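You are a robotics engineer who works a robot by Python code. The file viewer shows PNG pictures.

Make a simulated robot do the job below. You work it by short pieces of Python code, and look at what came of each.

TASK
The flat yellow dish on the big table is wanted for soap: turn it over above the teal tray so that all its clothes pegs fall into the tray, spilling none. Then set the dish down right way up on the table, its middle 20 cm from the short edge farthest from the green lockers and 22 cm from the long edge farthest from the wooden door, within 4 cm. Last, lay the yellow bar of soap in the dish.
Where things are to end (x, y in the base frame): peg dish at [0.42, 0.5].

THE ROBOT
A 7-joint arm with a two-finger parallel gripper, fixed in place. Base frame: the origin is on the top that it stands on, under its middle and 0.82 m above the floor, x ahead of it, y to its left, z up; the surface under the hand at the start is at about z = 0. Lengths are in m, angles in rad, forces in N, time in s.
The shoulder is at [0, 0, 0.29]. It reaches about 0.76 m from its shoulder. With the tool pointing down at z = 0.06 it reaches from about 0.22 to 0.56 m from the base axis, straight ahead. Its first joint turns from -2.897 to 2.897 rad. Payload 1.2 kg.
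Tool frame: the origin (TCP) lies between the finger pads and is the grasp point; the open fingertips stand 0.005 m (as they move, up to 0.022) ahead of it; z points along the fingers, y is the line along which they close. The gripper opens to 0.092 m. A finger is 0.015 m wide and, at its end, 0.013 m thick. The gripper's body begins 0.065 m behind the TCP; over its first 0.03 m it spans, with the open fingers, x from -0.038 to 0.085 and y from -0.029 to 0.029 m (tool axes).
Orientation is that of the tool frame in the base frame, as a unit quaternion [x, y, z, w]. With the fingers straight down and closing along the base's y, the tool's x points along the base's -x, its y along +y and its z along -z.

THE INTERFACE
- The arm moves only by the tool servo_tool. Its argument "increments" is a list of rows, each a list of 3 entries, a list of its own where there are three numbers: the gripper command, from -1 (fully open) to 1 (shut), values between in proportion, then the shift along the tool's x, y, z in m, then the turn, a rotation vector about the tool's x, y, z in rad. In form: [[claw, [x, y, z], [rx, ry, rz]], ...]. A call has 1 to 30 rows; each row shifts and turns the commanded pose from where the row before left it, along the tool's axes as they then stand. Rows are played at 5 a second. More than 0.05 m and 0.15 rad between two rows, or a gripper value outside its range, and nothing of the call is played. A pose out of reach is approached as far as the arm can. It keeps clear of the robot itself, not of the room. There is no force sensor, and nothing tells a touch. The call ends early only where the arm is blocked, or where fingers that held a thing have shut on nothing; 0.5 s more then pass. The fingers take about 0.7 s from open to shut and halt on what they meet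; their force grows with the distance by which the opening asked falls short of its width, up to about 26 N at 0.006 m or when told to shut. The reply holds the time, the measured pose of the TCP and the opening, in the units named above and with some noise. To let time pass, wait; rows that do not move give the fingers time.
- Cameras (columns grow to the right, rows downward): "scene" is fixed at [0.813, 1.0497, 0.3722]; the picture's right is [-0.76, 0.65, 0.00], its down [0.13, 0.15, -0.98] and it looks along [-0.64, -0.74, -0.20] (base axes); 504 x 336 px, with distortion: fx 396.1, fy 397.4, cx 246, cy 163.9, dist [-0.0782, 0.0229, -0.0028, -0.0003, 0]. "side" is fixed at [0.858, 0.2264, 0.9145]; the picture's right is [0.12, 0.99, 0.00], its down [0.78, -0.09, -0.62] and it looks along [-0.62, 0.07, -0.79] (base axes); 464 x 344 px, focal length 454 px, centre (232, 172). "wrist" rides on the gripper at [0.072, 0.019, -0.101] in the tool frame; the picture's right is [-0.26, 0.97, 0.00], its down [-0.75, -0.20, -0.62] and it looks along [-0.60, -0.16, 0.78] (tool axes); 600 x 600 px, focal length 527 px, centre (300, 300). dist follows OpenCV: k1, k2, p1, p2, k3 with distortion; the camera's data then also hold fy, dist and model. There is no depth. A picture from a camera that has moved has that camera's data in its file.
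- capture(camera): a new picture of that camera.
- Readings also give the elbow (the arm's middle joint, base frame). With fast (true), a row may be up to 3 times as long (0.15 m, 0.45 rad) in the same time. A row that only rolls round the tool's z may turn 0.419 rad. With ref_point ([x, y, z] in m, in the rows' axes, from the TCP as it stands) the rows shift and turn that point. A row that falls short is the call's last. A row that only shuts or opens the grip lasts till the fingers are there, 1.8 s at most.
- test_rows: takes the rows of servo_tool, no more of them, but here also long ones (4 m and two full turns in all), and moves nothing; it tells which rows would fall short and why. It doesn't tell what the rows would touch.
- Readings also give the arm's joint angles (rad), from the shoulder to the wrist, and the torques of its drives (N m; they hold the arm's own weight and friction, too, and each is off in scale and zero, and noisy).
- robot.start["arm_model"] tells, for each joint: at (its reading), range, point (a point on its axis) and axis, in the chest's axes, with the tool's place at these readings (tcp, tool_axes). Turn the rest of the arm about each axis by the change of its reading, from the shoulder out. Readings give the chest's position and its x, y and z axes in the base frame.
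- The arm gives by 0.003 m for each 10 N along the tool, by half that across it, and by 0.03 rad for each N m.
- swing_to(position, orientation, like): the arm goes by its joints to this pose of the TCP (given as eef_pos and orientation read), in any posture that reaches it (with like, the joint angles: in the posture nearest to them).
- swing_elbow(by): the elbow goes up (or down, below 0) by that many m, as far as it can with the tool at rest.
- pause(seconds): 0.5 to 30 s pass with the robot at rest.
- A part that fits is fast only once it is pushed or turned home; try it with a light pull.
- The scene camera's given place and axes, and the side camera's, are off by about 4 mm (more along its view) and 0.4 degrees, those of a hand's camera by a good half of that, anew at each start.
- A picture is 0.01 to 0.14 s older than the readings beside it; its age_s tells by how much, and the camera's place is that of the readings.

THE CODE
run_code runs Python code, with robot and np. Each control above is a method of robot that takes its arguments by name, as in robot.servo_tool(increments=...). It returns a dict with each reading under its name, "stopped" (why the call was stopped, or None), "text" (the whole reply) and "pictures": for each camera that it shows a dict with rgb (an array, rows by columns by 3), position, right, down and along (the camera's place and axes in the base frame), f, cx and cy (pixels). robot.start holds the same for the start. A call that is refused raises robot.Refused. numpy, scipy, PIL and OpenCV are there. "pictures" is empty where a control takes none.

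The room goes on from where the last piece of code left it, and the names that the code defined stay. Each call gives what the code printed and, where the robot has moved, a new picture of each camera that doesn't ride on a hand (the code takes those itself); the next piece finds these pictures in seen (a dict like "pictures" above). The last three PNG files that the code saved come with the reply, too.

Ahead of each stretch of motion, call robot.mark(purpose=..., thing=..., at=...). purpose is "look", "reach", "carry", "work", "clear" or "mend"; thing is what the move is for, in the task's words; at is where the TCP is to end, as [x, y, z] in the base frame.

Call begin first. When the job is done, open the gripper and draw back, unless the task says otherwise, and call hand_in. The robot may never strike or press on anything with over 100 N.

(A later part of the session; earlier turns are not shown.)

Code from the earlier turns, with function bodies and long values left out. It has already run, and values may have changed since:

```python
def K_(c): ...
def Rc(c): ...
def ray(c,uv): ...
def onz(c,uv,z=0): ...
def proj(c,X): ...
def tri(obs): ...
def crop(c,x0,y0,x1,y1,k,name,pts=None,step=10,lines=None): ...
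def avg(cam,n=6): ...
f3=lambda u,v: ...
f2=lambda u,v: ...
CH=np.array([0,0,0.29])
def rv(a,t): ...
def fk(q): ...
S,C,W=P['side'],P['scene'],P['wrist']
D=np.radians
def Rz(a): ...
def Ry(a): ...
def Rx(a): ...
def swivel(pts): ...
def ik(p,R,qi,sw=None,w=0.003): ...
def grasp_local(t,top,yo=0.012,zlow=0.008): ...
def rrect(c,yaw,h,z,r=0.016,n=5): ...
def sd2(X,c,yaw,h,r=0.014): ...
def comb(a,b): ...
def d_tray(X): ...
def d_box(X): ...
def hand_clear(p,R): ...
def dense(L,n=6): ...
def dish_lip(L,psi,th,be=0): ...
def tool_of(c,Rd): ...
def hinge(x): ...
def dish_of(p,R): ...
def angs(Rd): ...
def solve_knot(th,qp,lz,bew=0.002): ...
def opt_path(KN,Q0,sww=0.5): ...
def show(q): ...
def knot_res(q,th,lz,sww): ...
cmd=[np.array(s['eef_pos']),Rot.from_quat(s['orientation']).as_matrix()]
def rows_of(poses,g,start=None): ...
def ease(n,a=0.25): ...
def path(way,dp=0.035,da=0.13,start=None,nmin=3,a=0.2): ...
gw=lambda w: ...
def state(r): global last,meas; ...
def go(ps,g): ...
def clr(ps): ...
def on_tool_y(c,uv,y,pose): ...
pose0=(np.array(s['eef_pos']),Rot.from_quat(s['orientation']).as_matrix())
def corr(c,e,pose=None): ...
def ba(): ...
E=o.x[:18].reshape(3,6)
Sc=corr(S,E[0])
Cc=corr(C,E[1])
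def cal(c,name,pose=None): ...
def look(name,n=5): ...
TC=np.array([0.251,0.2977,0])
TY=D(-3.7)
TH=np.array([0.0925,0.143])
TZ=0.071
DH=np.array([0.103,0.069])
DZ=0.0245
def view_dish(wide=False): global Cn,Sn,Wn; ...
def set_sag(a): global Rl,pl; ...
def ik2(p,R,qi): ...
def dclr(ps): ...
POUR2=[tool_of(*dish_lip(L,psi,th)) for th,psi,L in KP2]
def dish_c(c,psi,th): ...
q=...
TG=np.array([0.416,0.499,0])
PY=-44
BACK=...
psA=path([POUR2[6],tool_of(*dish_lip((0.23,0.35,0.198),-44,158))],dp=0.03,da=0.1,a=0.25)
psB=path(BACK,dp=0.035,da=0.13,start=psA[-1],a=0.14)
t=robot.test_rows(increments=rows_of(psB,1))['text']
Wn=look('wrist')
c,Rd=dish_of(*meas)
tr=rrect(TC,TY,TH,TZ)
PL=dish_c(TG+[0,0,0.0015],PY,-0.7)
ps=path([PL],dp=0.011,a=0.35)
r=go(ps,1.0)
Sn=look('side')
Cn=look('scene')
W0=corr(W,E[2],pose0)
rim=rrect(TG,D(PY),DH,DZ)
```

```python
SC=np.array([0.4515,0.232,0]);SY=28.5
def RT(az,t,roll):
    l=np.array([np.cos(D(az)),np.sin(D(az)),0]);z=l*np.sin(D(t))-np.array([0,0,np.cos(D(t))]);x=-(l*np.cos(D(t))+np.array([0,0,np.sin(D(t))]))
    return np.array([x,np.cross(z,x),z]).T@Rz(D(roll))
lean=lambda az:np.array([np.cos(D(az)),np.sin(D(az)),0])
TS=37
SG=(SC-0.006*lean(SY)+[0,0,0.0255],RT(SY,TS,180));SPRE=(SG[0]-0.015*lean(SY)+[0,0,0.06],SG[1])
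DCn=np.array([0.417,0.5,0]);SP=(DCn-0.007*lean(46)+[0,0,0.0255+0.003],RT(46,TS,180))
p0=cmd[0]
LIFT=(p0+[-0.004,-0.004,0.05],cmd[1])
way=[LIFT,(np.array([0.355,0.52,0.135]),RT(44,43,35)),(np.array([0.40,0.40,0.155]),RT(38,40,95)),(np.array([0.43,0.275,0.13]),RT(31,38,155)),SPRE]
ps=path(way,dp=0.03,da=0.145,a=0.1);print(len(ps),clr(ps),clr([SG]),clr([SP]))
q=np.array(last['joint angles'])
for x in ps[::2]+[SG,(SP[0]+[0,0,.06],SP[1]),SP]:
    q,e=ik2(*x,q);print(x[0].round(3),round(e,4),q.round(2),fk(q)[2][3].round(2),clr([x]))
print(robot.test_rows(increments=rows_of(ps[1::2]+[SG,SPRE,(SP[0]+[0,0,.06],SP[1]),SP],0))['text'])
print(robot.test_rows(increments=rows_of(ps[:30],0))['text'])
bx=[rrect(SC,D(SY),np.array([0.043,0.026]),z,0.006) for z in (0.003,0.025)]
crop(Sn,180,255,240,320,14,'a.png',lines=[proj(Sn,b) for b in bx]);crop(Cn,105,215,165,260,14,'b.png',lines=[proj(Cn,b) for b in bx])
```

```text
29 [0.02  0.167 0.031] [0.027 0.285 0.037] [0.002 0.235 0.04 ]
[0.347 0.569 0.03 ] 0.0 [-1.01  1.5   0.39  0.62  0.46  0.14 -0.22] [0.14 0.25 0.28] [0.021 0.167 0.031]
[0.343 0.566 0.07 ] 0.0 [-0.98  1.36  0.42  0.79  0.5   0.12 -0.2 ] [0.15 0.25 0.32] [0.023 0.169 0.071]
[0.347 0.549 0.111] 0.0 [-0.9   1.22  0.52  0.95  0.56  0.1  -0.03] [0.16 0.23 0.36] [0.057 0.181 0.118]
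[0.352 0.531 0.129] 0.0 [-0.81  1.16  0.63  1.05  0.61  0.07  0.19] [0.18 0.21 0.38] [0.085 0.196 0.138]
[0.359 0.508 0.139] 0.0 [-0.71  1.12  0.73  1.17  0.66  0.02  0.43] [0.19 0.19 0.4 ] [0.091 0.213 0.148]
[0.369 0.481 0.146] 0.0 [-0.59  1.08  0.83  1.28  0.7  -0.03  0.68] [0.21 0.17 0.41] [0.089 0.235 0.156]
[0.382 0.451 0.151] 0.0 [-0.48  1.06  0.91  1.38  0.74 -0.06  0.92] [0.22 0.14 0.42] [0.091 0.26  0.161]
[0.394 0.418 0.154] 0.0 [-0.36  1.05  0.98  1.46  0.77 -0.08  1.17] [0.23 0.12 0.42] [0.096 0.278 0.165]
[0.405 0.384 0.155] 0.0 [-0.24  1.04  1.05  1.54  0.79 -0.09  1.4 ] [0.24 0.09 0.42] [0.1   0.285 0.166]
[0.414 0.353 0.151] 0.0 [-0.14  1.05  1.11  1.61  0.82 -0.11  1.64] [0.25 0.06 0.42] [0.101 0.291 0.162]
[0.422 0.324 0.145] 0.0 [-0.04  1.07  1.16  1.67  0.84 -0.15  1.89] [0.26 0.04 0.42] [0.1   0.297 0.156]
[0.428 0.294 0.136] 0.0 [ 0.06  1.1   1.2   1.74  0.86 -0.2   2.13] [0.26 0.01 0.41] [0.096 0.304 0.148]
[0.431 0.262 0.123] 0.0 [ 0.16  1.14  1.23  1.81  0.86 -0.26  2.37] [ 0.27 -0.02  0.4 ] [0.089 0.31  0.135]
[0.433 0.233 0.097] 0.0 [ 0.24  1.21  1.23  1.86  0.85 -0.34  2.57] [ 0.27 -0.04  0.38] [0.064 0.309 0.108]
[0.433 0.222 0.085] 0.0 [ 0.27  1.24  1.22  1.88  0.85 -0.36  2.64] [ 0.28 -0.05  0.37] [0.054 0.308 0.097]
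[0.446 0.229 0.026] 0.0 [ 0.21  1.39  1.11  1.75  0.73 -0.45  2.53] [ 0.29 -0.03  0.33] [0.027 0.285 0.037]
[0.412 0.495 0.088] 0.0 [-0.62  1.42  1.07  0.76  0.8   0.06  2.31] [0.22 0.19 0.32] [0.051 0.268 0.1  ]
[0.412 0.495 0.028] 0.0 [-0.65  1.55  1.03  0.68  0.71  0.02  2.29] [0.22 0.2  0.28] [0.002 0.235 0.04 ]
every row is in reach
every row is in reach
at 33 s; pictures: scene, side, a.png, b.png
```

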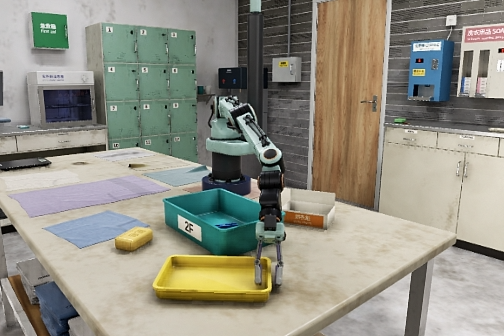

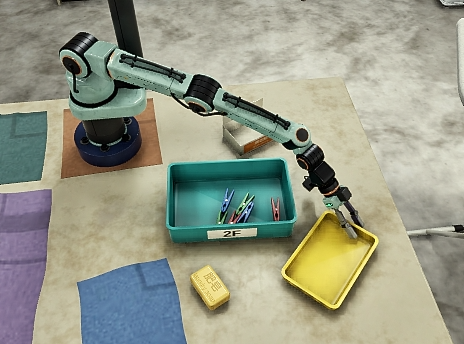

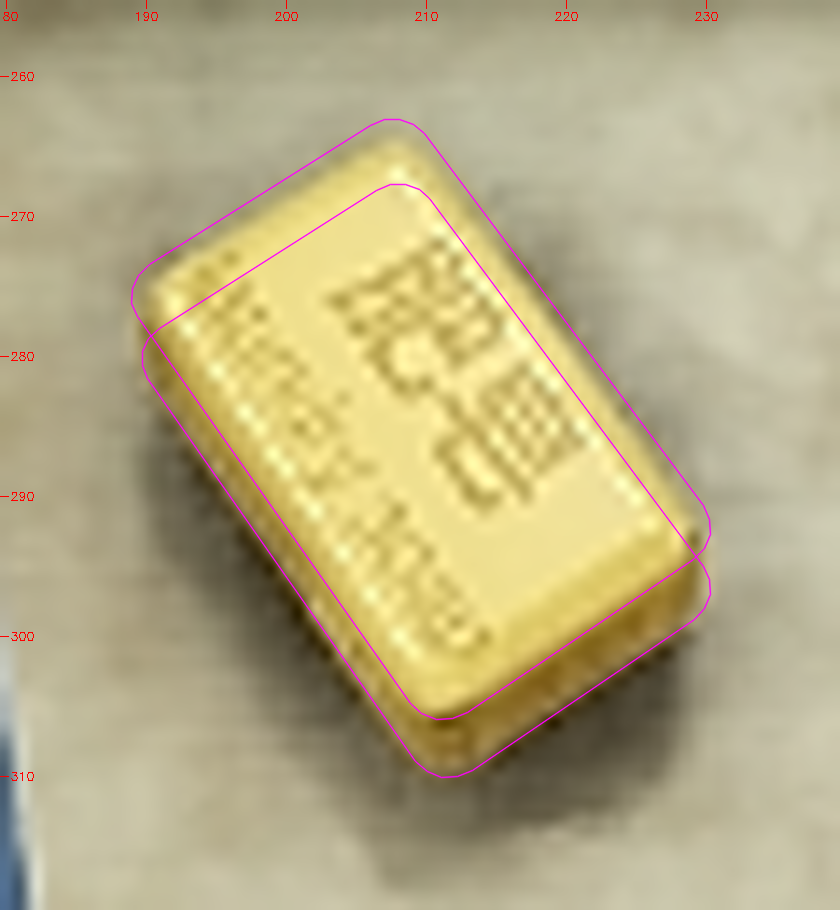

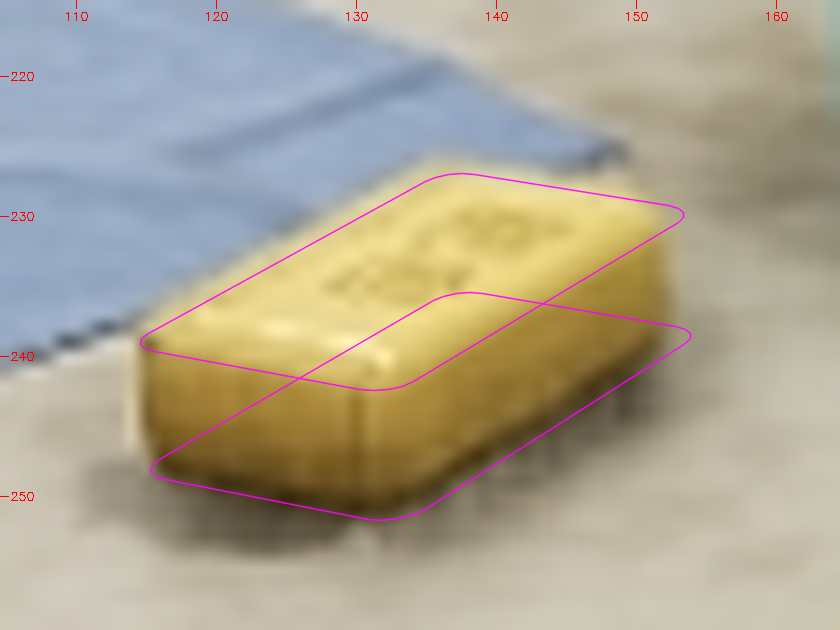

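```python
SC=np.array([0.452,0.2315,0])
out=[]
for t in [30,33,36,39,42,45]:
  for az in range(25,75,3):
    for u in [-0.03,-0.02,-0.01,0,0.01,0.02,0.03]:
      for v in [-0.005,0,0.005]:
       for f in [-0.006,0.002]:
        c=DCn+Rz(D(PY))@np.array([u,v,0]);x=(c+f*lean(az)+[0,0,0.03],RT(az,t,180))
        d=np.linalg.norm(x[0]-0.196*x[1][:,2]-CH)
        m=-sd2(rrect(c,D(az),np.array([0.042,0.025]),0,0.004),DCn,D(PY),DH-0.007).max()
        if d<0.551 and m>0.012: out.append((hand_clear(*x)[0],t,az,u,v,f,d,m))
out=np.array(sorted(out,reverse=True))
for U in [0,0.01,0.02,0.03]: print(out[np.abs(np.abs(out[:,3])-U)<1e-6][:5])
```

```text
[[ 0.0248 36.     73.      0.      0.     -0.006   0.5508  0.0146]
 [ 0.0246 42.     73.      0.      0.      0.002   0.5465  0.0146]
 [ 0.0232 39.     70.      0.      0.      0.002   0.5492  0.0147]
 [ 0.0224 39.     73.      0.      0.     -0.006   0.545   0.0146]
 [ 0.0215 45.     73.      0.      0.      0.002   0.5416  0.0146]]
[[ 0.0292 39.     70.      0.01    0.      0.002   0.5493  0.0147]
 [ 0.0276 42.     73.      0.01    0.      0.002   0.5468  0.0146]
 [ 0.0272 36.     70.      0.01    0.     -0.006   0.5482  0.0147]
 [ 0.0261 42.     70.      0.01    0.      0.002   0.5437  0.0147]
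 [ 0.026  39.     67.      0.01    0.      0.002   0.5468  0.015 ]]
[[ 0.0328 39.     70.      0.02    0.      0.002   0.5496  0.0147]
 [ 0.0318 42.     73.      0.02    0.      0.002   0.5473  0.0146]
 [ 0.0315 39.     67.      0.02    0.      0.002   0.547   0.015 ]
 [ 0.0311 36.     70.      0.02    0.     -0.006   0.5485  0.0147]
 [ 0.0304 39.     73.      0.02    0.     -0.006   0.5457  0.0146]]
[[ 0.0375 39.     70.      0.03    0.      0.002   0.5501  0.0147]
 [ 0.0371 42.     73.      0.03    0.      0.002   0.5479  0.0146]
 [ 0.0361 36.     70.      0.03    0.     -0.006   0.549   0.0147]
 [ 0.036  39.     73.      0.03    0.     -0.006   0.5464  0.0146]
 [ 0.0359 39.     67.      0.03    0.      0.002   0.5474  0.015 ]]
at 33 s; pictures: none, as the robot has not moved
```

```python
TS=38;F=-0.004
SG=(SC+F*lean(SY)+[0,0,0.0255],RT(SY,TS,180));SPRE=(SG[0]-0.012*lean(SY)+[0,0,0.055],SG[1])
SPC=DCn+Rz(D(PY))@np.array([0.022,0.001,0]);SP=(SPC+F*lean(61)+[0,0,0.0255+0.003],RT(61,TS,180))
print(clr([SG]),clr([SP]),np.linalg.norm(SP[0]-0.196*SP[1][:,2]-CH))
way=[LIFT,(np.array([0.355,0.52,0.135]),RT(44,43,35)),(np.array([0.40,0.40,0.15]),RT(38,40,95)),(np.array([0.432,0.275,0.125]),RT(31,38,155)),SPRE]
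ps=path(way,dp=0.03,da=0.145,a=0.1);g=np.interp(np.arange(len(ps)),[0,6,20],[gw(0.024),gw(0.024),gw(0.076)])
t1=robot.test_rows(increments=rows_of(ps[1::2]+[SG,SPRE,(SP[0]+[0,0,.06],SP[1]),SP],0))['text'];t2=robot.test_rows(increments=rows_of(ps,g))['text'];print(len(ps),clr(ps),t1,t2)
assert t1.startswith('every') and t2.startswith('every') and clr([SP]).min()>0.018
robot.mark(purpose='reach',thing='yellow bar of soap',at=SG[0].round(3).tolist())
go(ps,g)
Wn=look('wrist')
bx=[rrect(SC,D(SY),np.array([0.042,0.025]),z,0.006) for z in (0.003,0.025)]
crop(Wn,0,0,600,600,2,'a.png',lines=[proj(Wn,b) for b in bx]+[proj(Wn,dense(tr))],step=50)
```

```text
[0.029 0.285 0.037] [0.026 0.266 0.04 ] 0.5406693850117853
29 [0.02  0.167 0.031] every row is in reach every row is in reach
stopped None t 39.0 pos [0.4371, 0.2242, 0.0804] w 0.0759 q [0.295, 1.319, 1.279, 1.862, 0.883, -0.417, 2.587] tq [0.36, -7.31, 4.04, -0.78, -0.41, -0.57, 0.03] elbow [0.2777, -0.0557, 0.3555]
err [-0.0008  0.0003 -0.0001] [ 0.0017 -0.0007  0.0011]
at 39 s; pictures: scene, side, a.png
```

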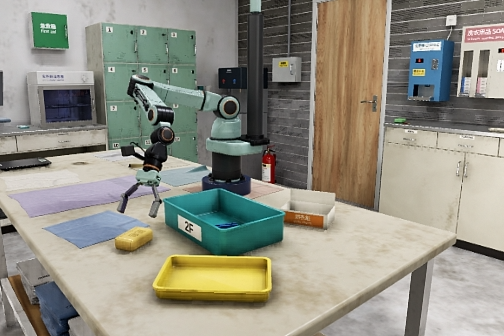

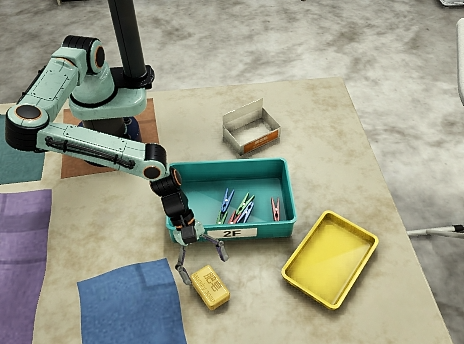

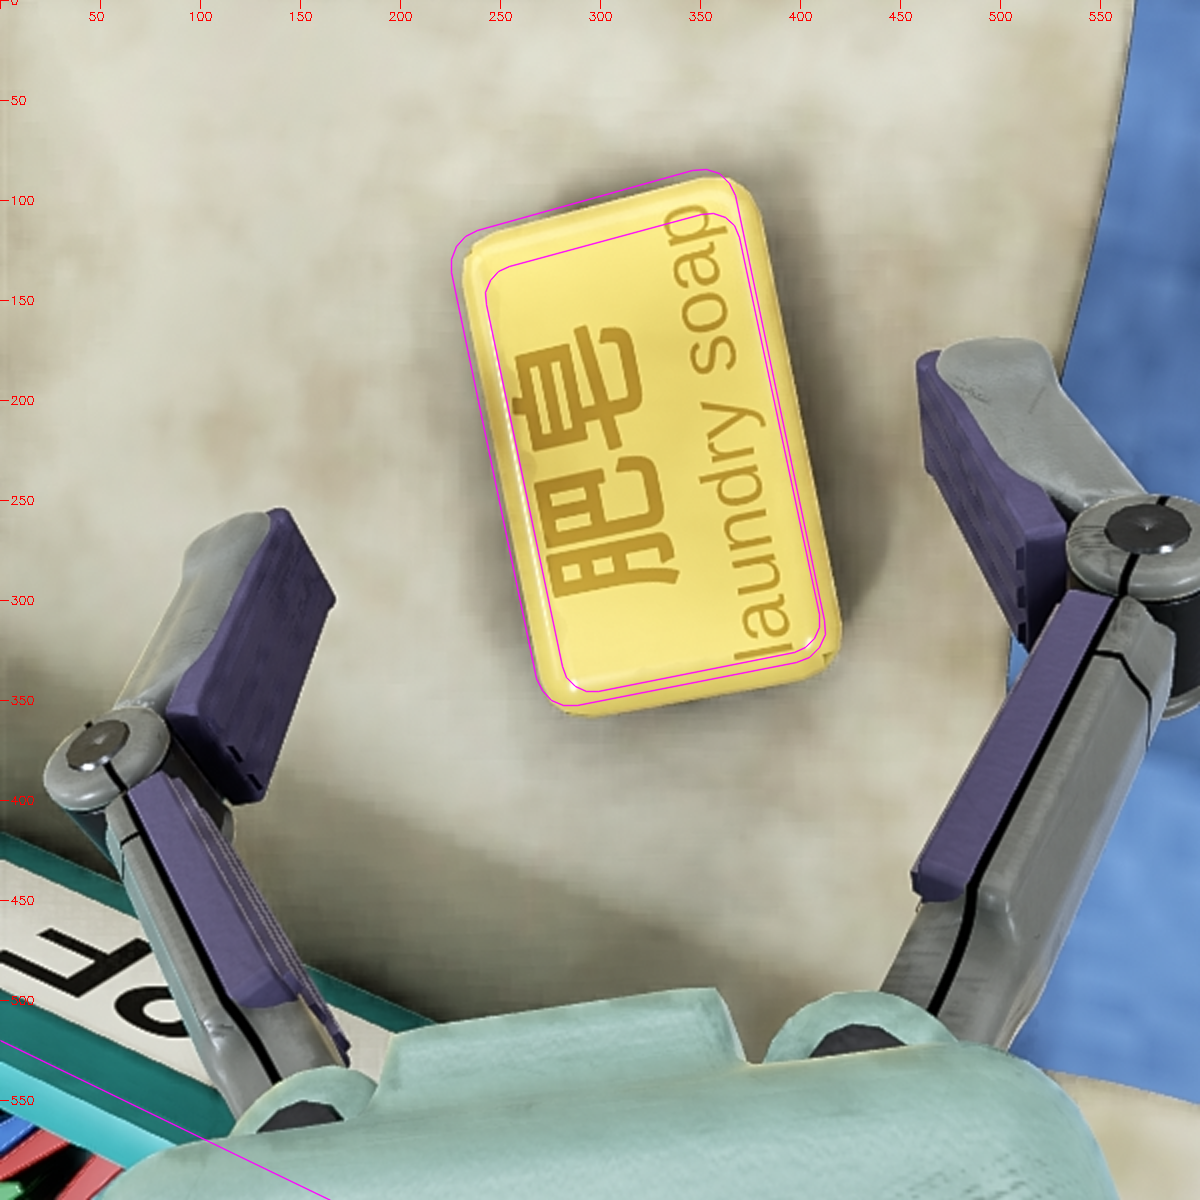

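```python
dS=0.0022*SG[1][:,1]-0.001*lean(SY);SC=SC+dS
SG=(SG[0]+dS+[0.0005,0,-0.001],SG[1])
ps=path([SG],dp=0.016,a=0.3);print(len(ps),clr(ps))
robot.mark(purpose='reach',thing='yellow bar of soap',at=SG[0].round(3).tolist())
go(ps+[SG],[gw(0.076)]*len(ps)+[1.0])
Wn=look('wrist');Cn=look('scene');Wg=Wn;poseS=meas
bx=[rrect(SC,D(SY),np.array([0.042,0.025]),z,0.006) for z in (0.003,0.025)]
crop(Wn,0,0,600,600,2,'a.png',lines=[proj(Wn,b) for b in bx],step=50);crop(Cn,90,150,210,270,8,'b.png')
```

```text
6 [0.029 0.286 0.036]
stopped None t 41.7 pos [0.448, 0.2262, 0.0254] w 0.052 q [0.255, 1.443, 1.168, 1.758, 0.754, -0.49, 2.47] tq [-0.14, -7.86, 3.65, -0.75, -0.29, -0.25, 0.0] elbow [0.2866, -0.0446, 0.3147]
err [-0.0012 -0.001   0.0009] [ 0.0035 -0.0003  0.0018]
at 42 s; pictures: scene, side, a.png, b.png
```

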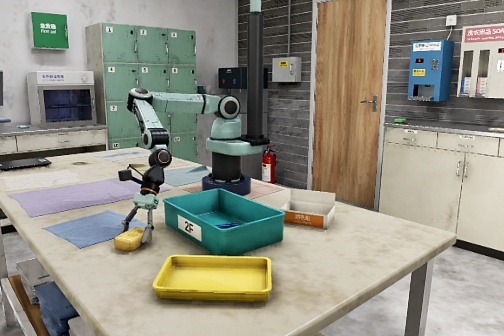

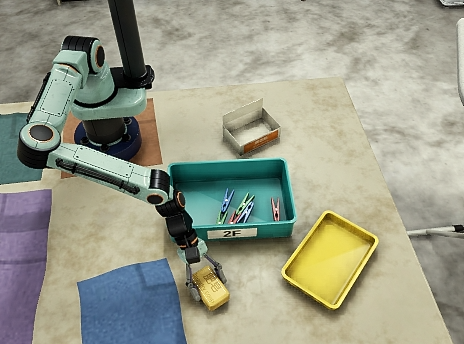

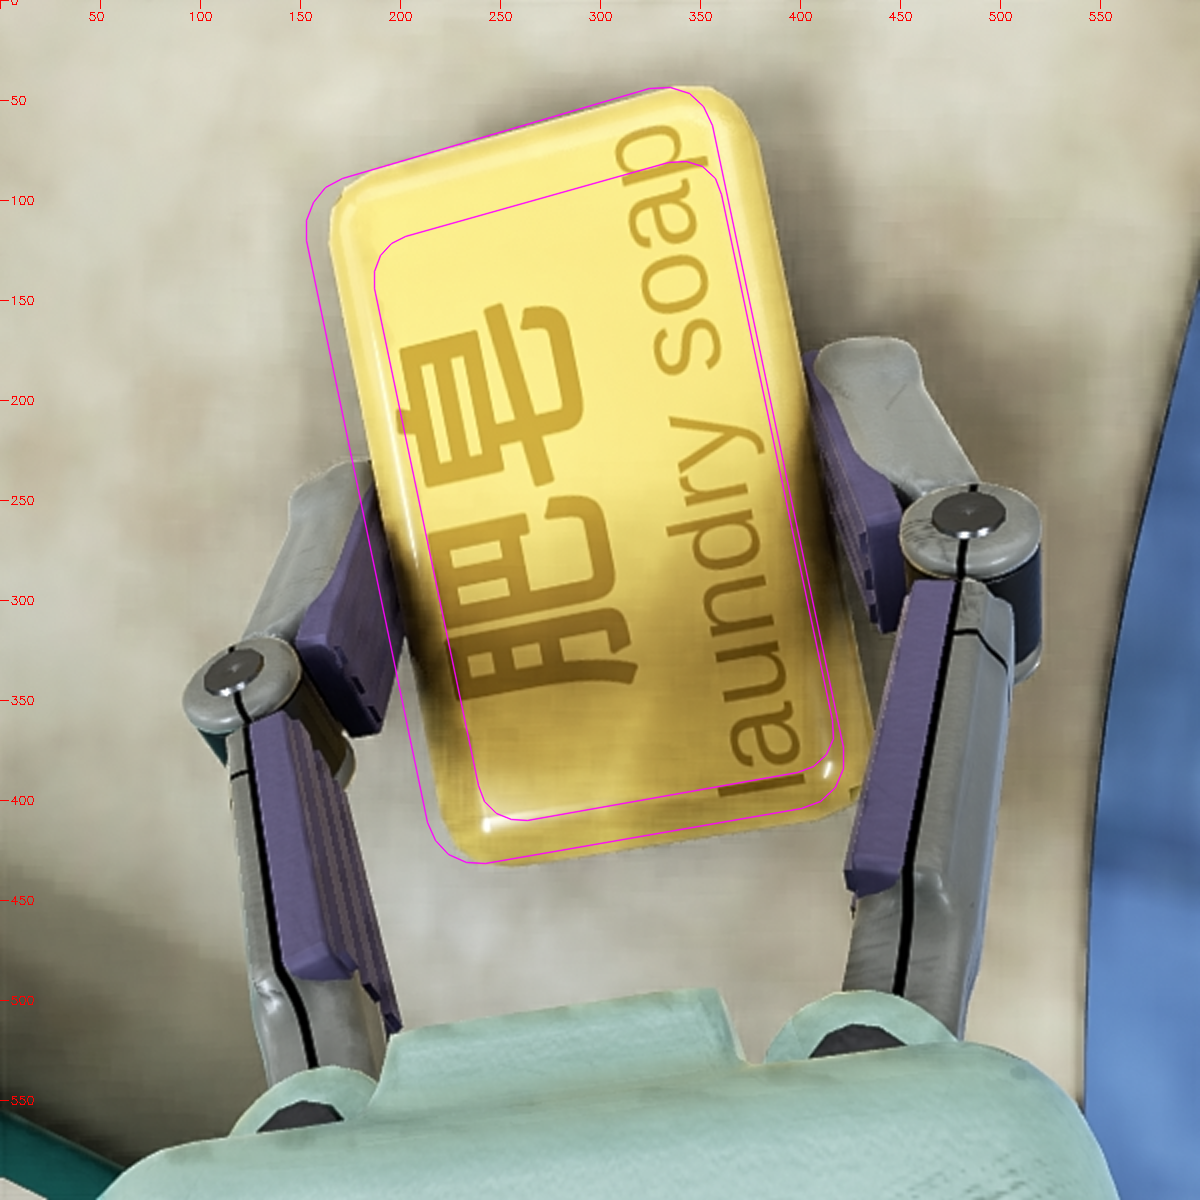

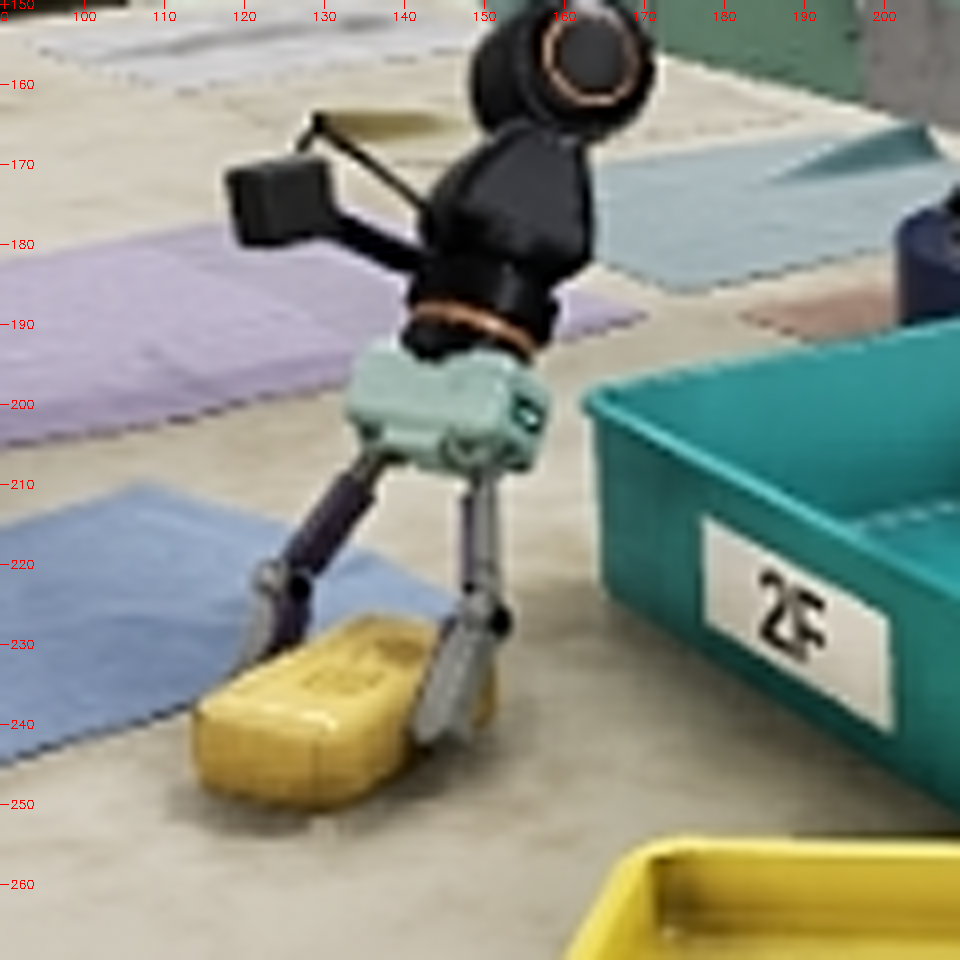

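```python
SP=(np.r_[SP[0][:2],SG[0][2]+0.0032],SP[1])
way=[(SG[0]+[0.001,0.006,0.035],SG[1]),(np.array([0.447,0.31,0.092]),RT(40,TS,180)),(np.array([0.437,0.42,0.092]),RT(55,TS,180)),(SP[0]+[0,0,0.042],SP[1])]
ps=path(way,dp=0.028,da=0.1,a=0.25);t=robot.test_rows(increments=rows_of(ps+[SP],1))['text'];print(len(ps),clr(ps),t)
assert t.startswith('every') and clr(ps).min()>0.02
robot.mark(purpose='carry',thing='yellow bar of soap',at=SP[0].round(3).tolist())
go(ps,1.0)
Wn=look('wrist');Cn=look('scene');rim=dense(rrect(DCn,D(PY),DH,DZ))
crop(Wn,0,0,600,600,2,'a.png',lines=[proj(Wn,rim)],step=50);crop(Cn,120,130,300,310,6,'b.png')
```

```text
15 [0.03  0.286 0.04 ] every row is in reach
stopped None t 45.3 pos [0.4301, 0.4816, 0.0704] w 0.052 q [-0.499, 1.489, 1.148, 0.74, 0.682, 0.168, 1.957] tq [-0.48, -11.44, 2.54, -2.1, -0.89, -0.22, -0.05] elbow [0.2394, 0.1604, 0.2985]
err [-0.0015 -0.0003  0.0007] [ 0.0001  0.0051 -0.0044]
at 45 s; pictures: scene, side, a.png, b.png
```

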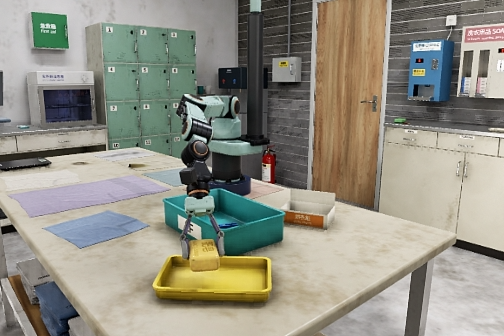

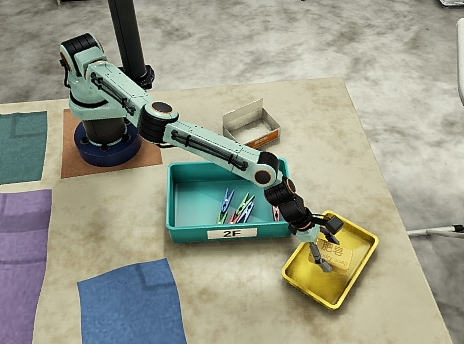

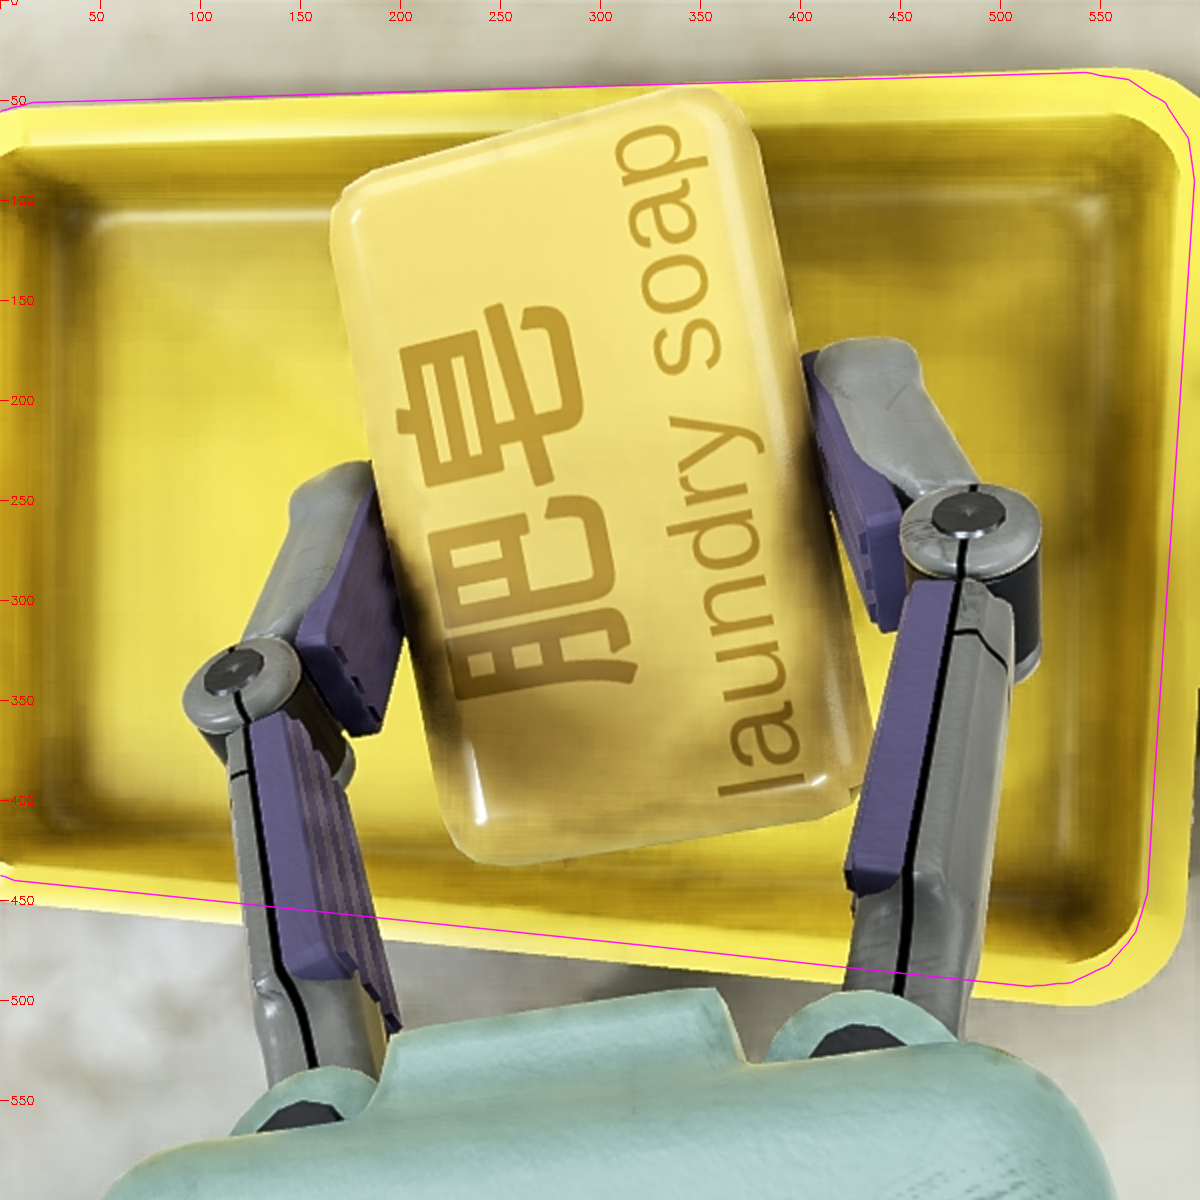

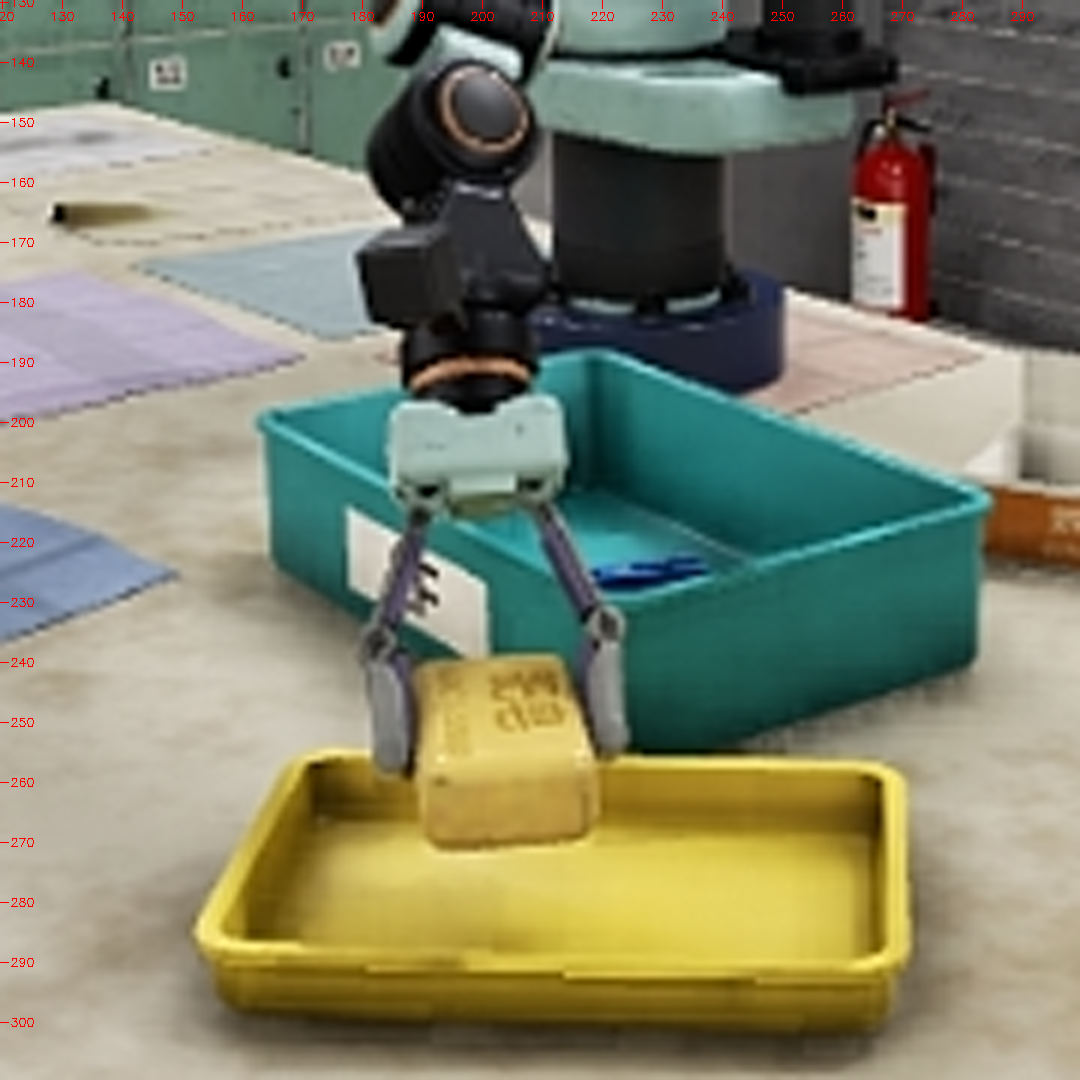

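```python
SP=(SP[0]+[0,0,0.0003],SP[1])
ps=path([SP],dp=0.011,a=0.35)
robot.mark(purpose='carry',thing='yellow bar of soap',at=SP[0].round(3).tolist())
r=go(ps,1.0)
END=(SP[0]-0.06*lean(55)+[0,0,0.17],SP[1])
ps=[SP]+path([(SP[0]-0.006*lean(61)+[0,0,0.045],SP[1]),END],dp=0.03,a=0.3)
g=np.interp(np.arange(len(ps)),[0,3,6],[gw(0.074),gw(0.074),-1])
t=robot.test_rows(increments=rows_of(ps,g))['text'];print(len(ps),clr(ps),t)
if not r['stopped'] and t.startswith('every') and abs(meas[0][2]-SP[0][2])<0.004:
    robot.mark(purpose='clear',thing='yellow bar of soap',at=END[0].round(3).tolist())
    go(ps,g)
Wn=look('wrist');Cn=look('scene');Sn=look('side');rim=dense(rrect(np.array([0.42,0.5,0]),D(PY),DH,DZ))
crop(Wn,0,0,600,600,2,'a.png',lines=[proj(Wn,rim)],step=50)
crop(Sn,150,90,420,330,5,'b.png',lines=[proj(Sn,rim),proj(Sn,tr)],step=20);crop(Cn,100,120,350,330,6,'c.png',lines=[proj(Cn,rim),proj(Cn,tr)],step=20)
```

```text
stopped None t 46.7 pos [0.4318, 0.4816, 0.0302] w 0.052 q [-0.524, 1.578, 1.119, 0.681, 0.613, 0.154, 1.936] tq [0.27, -10.58, 2.54, -1.3, -0.73, -0.29, 0.01] elbow [0.2365, 0.1681, 0.2758]
err [ 0.0002 -0.0003  0.0022] [-0.0012  0.0036 -0.004 ]
10 [0.026 0.265 0.04 ] every row is in reach
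stopped None t 49.6 pos [0.3954, 0.433, 0.197] w 0.0919 q [-0.22, 1.182, 1.363, 1.262, 0.883, 0.117, 2.138] tq [0.21, -9.63, 3.74, -1.68, -0.51, -0.23, 0.01] elbow [0.2591, 0.0877, 0.3944]
err [-0.0018  0.0002 -0.001 ] [0.0066 0.0001 0.0003]
at 50 s; pictures: scene, side, a.png, b.png, c.png
```

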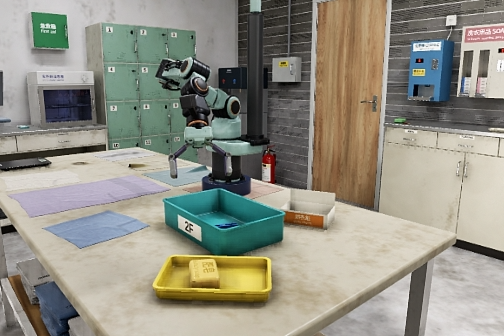

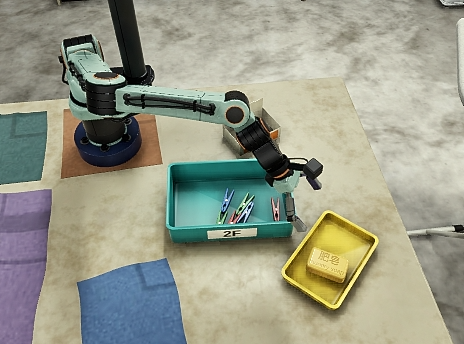

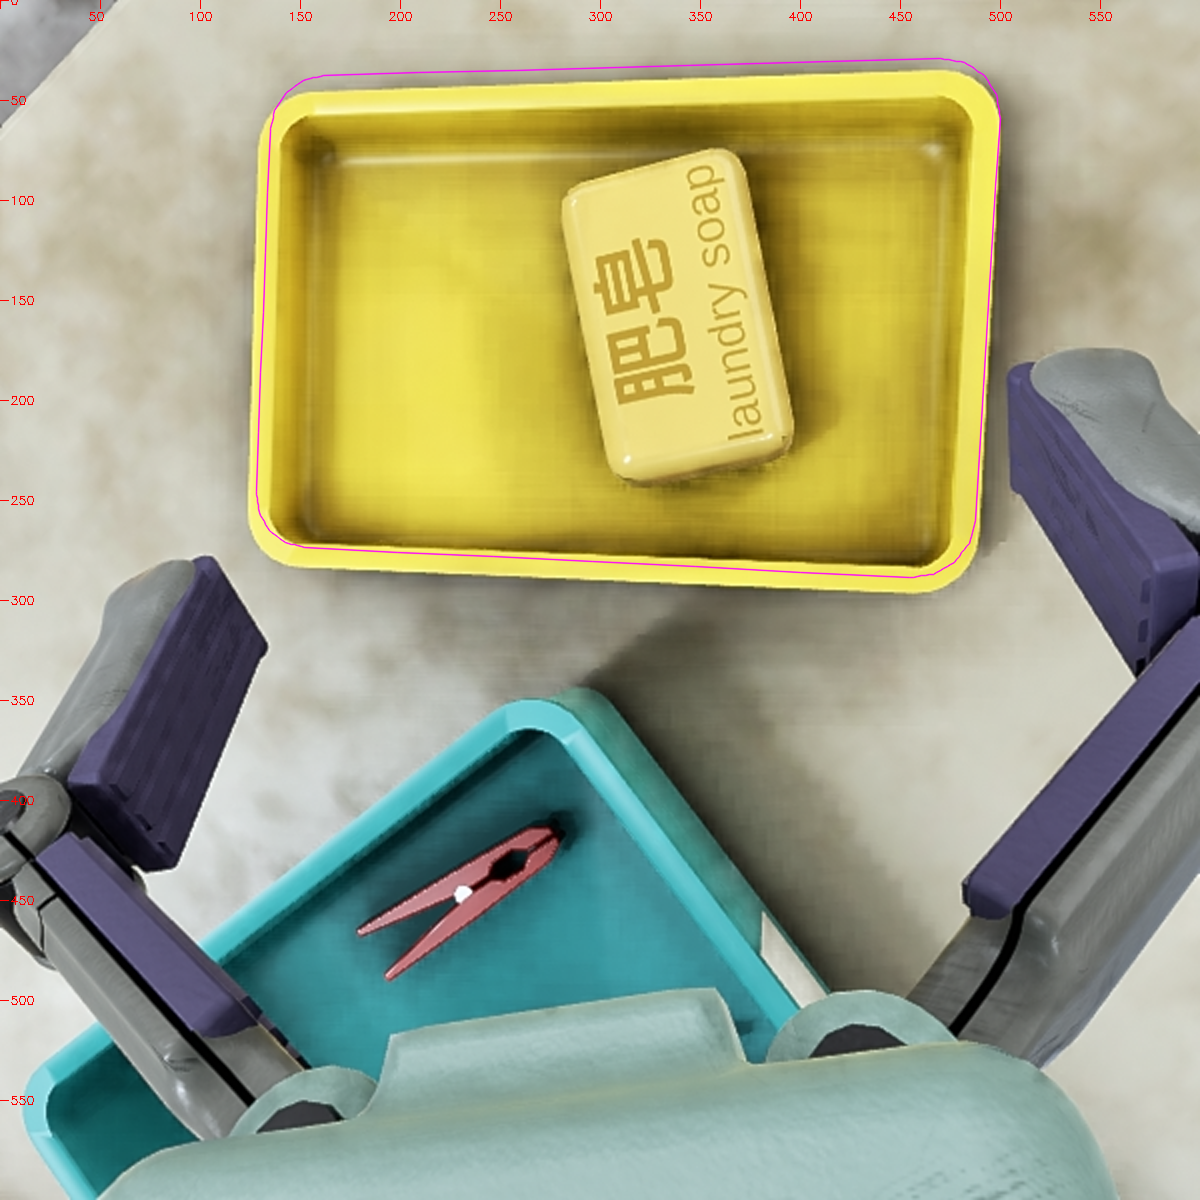

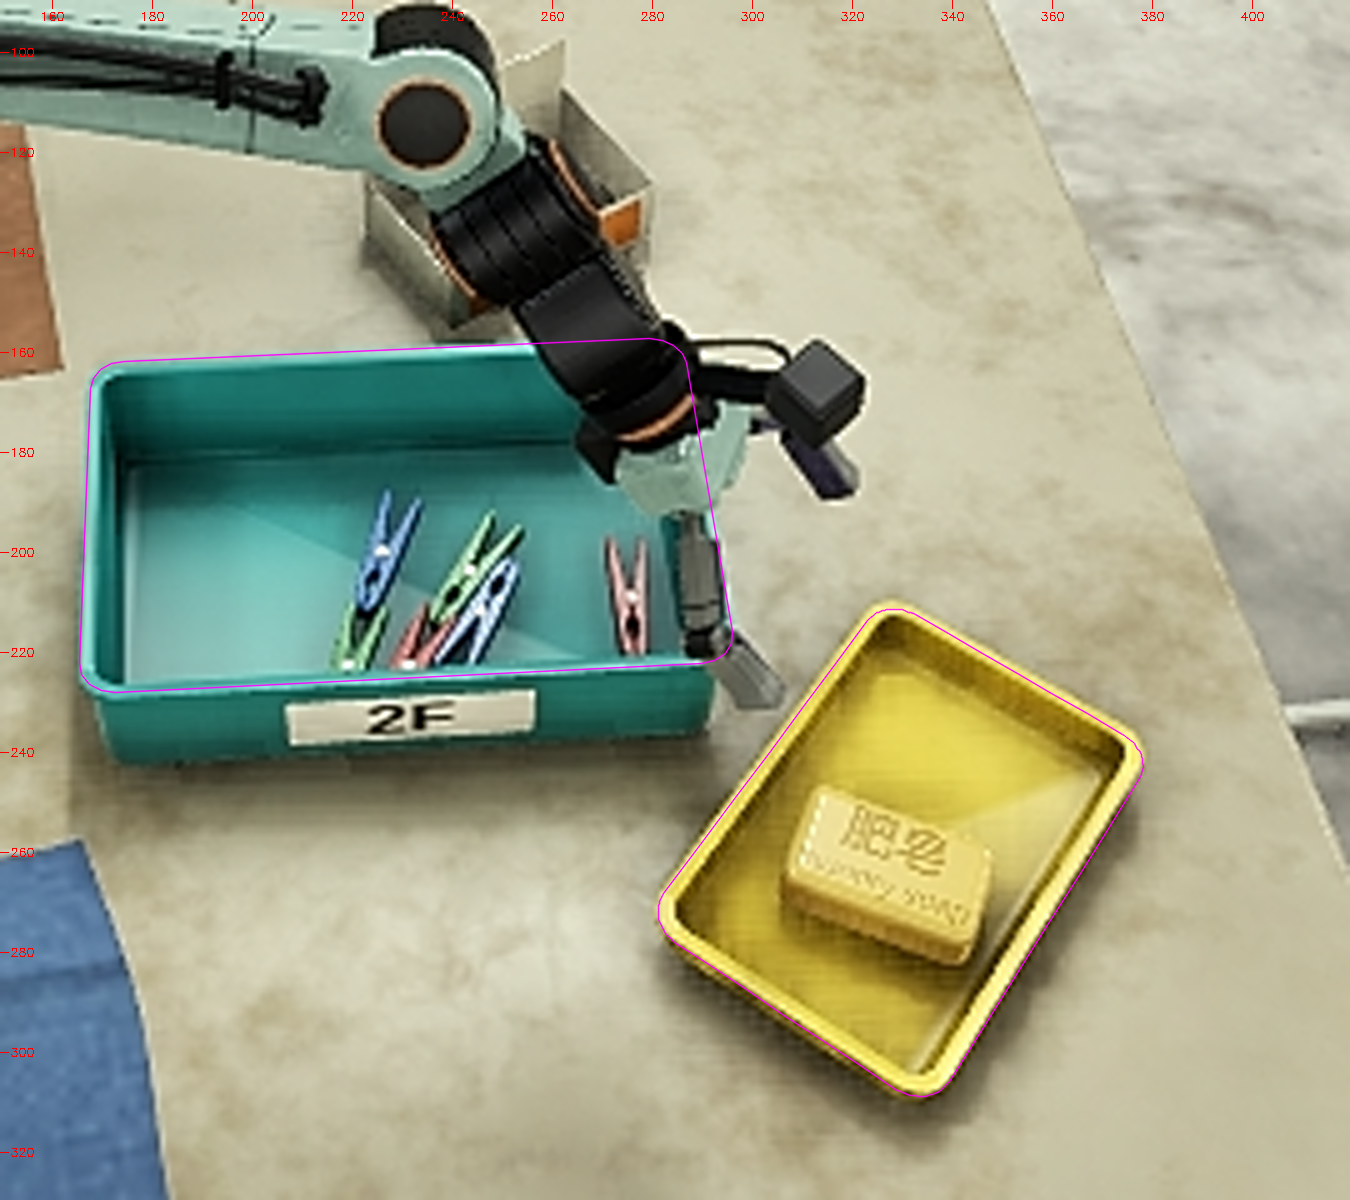

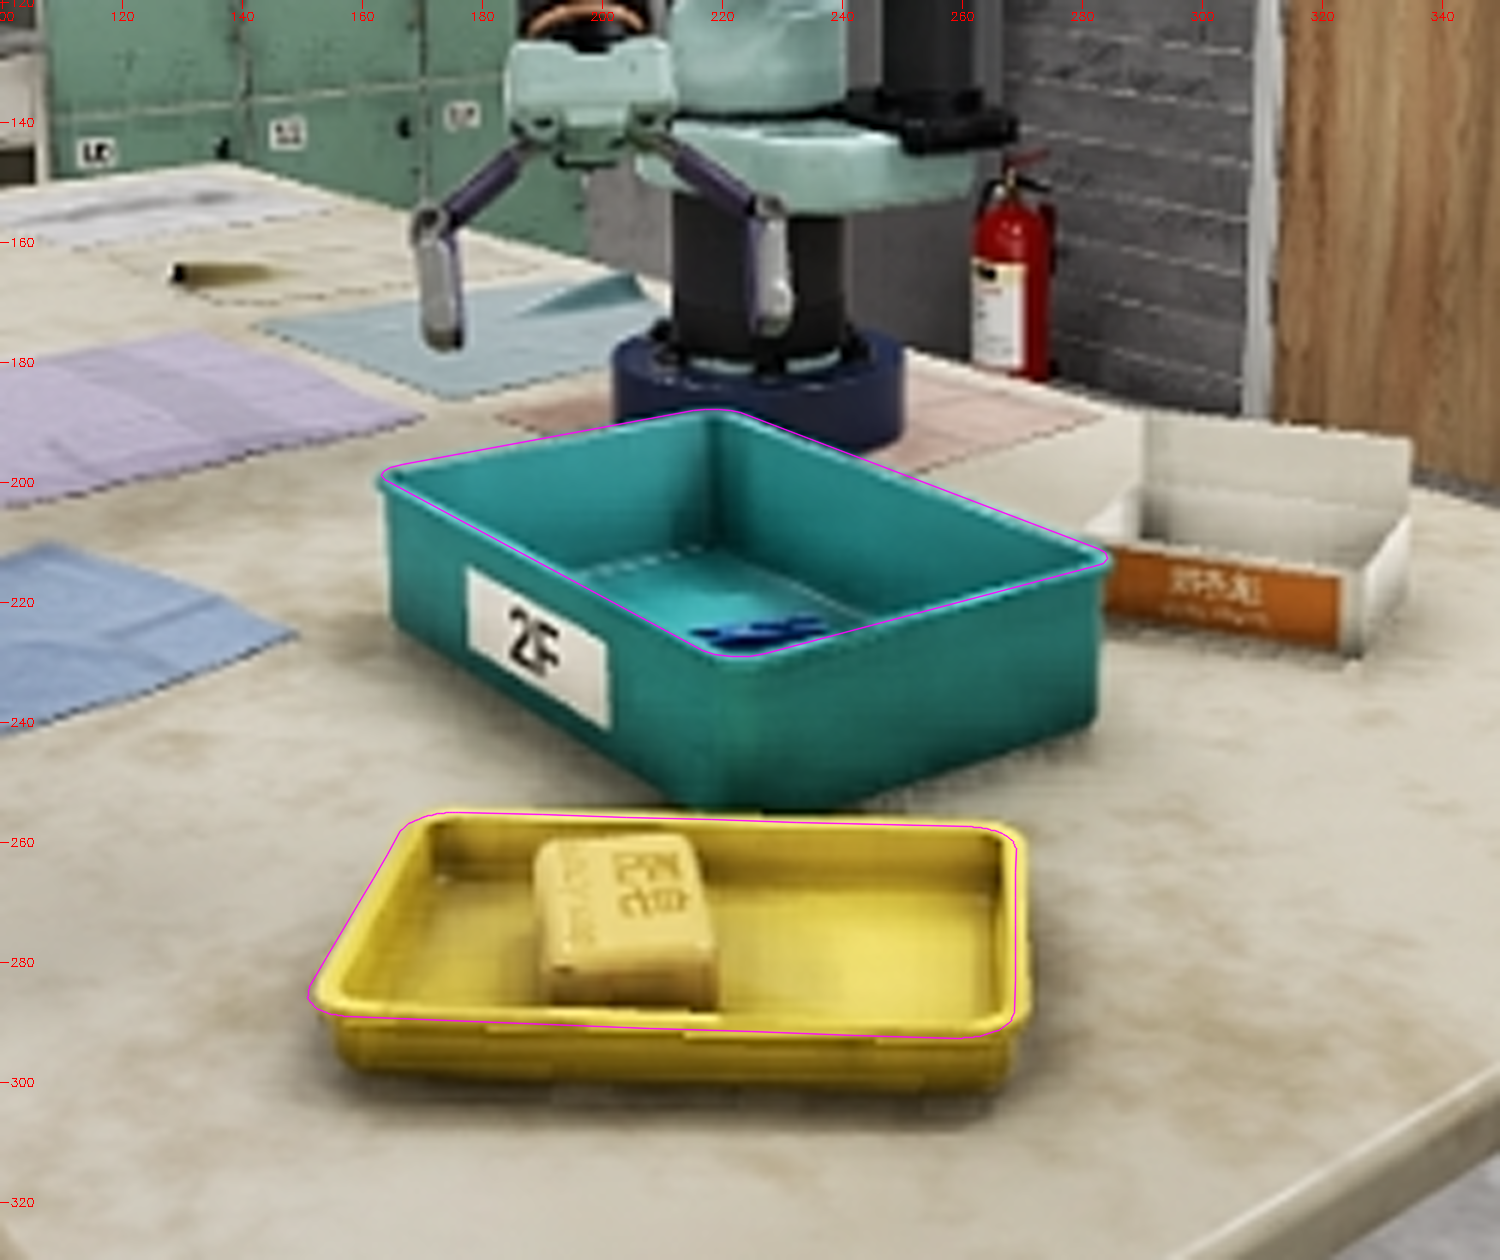

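Request:
hand_in()

```text
Handed in.
```

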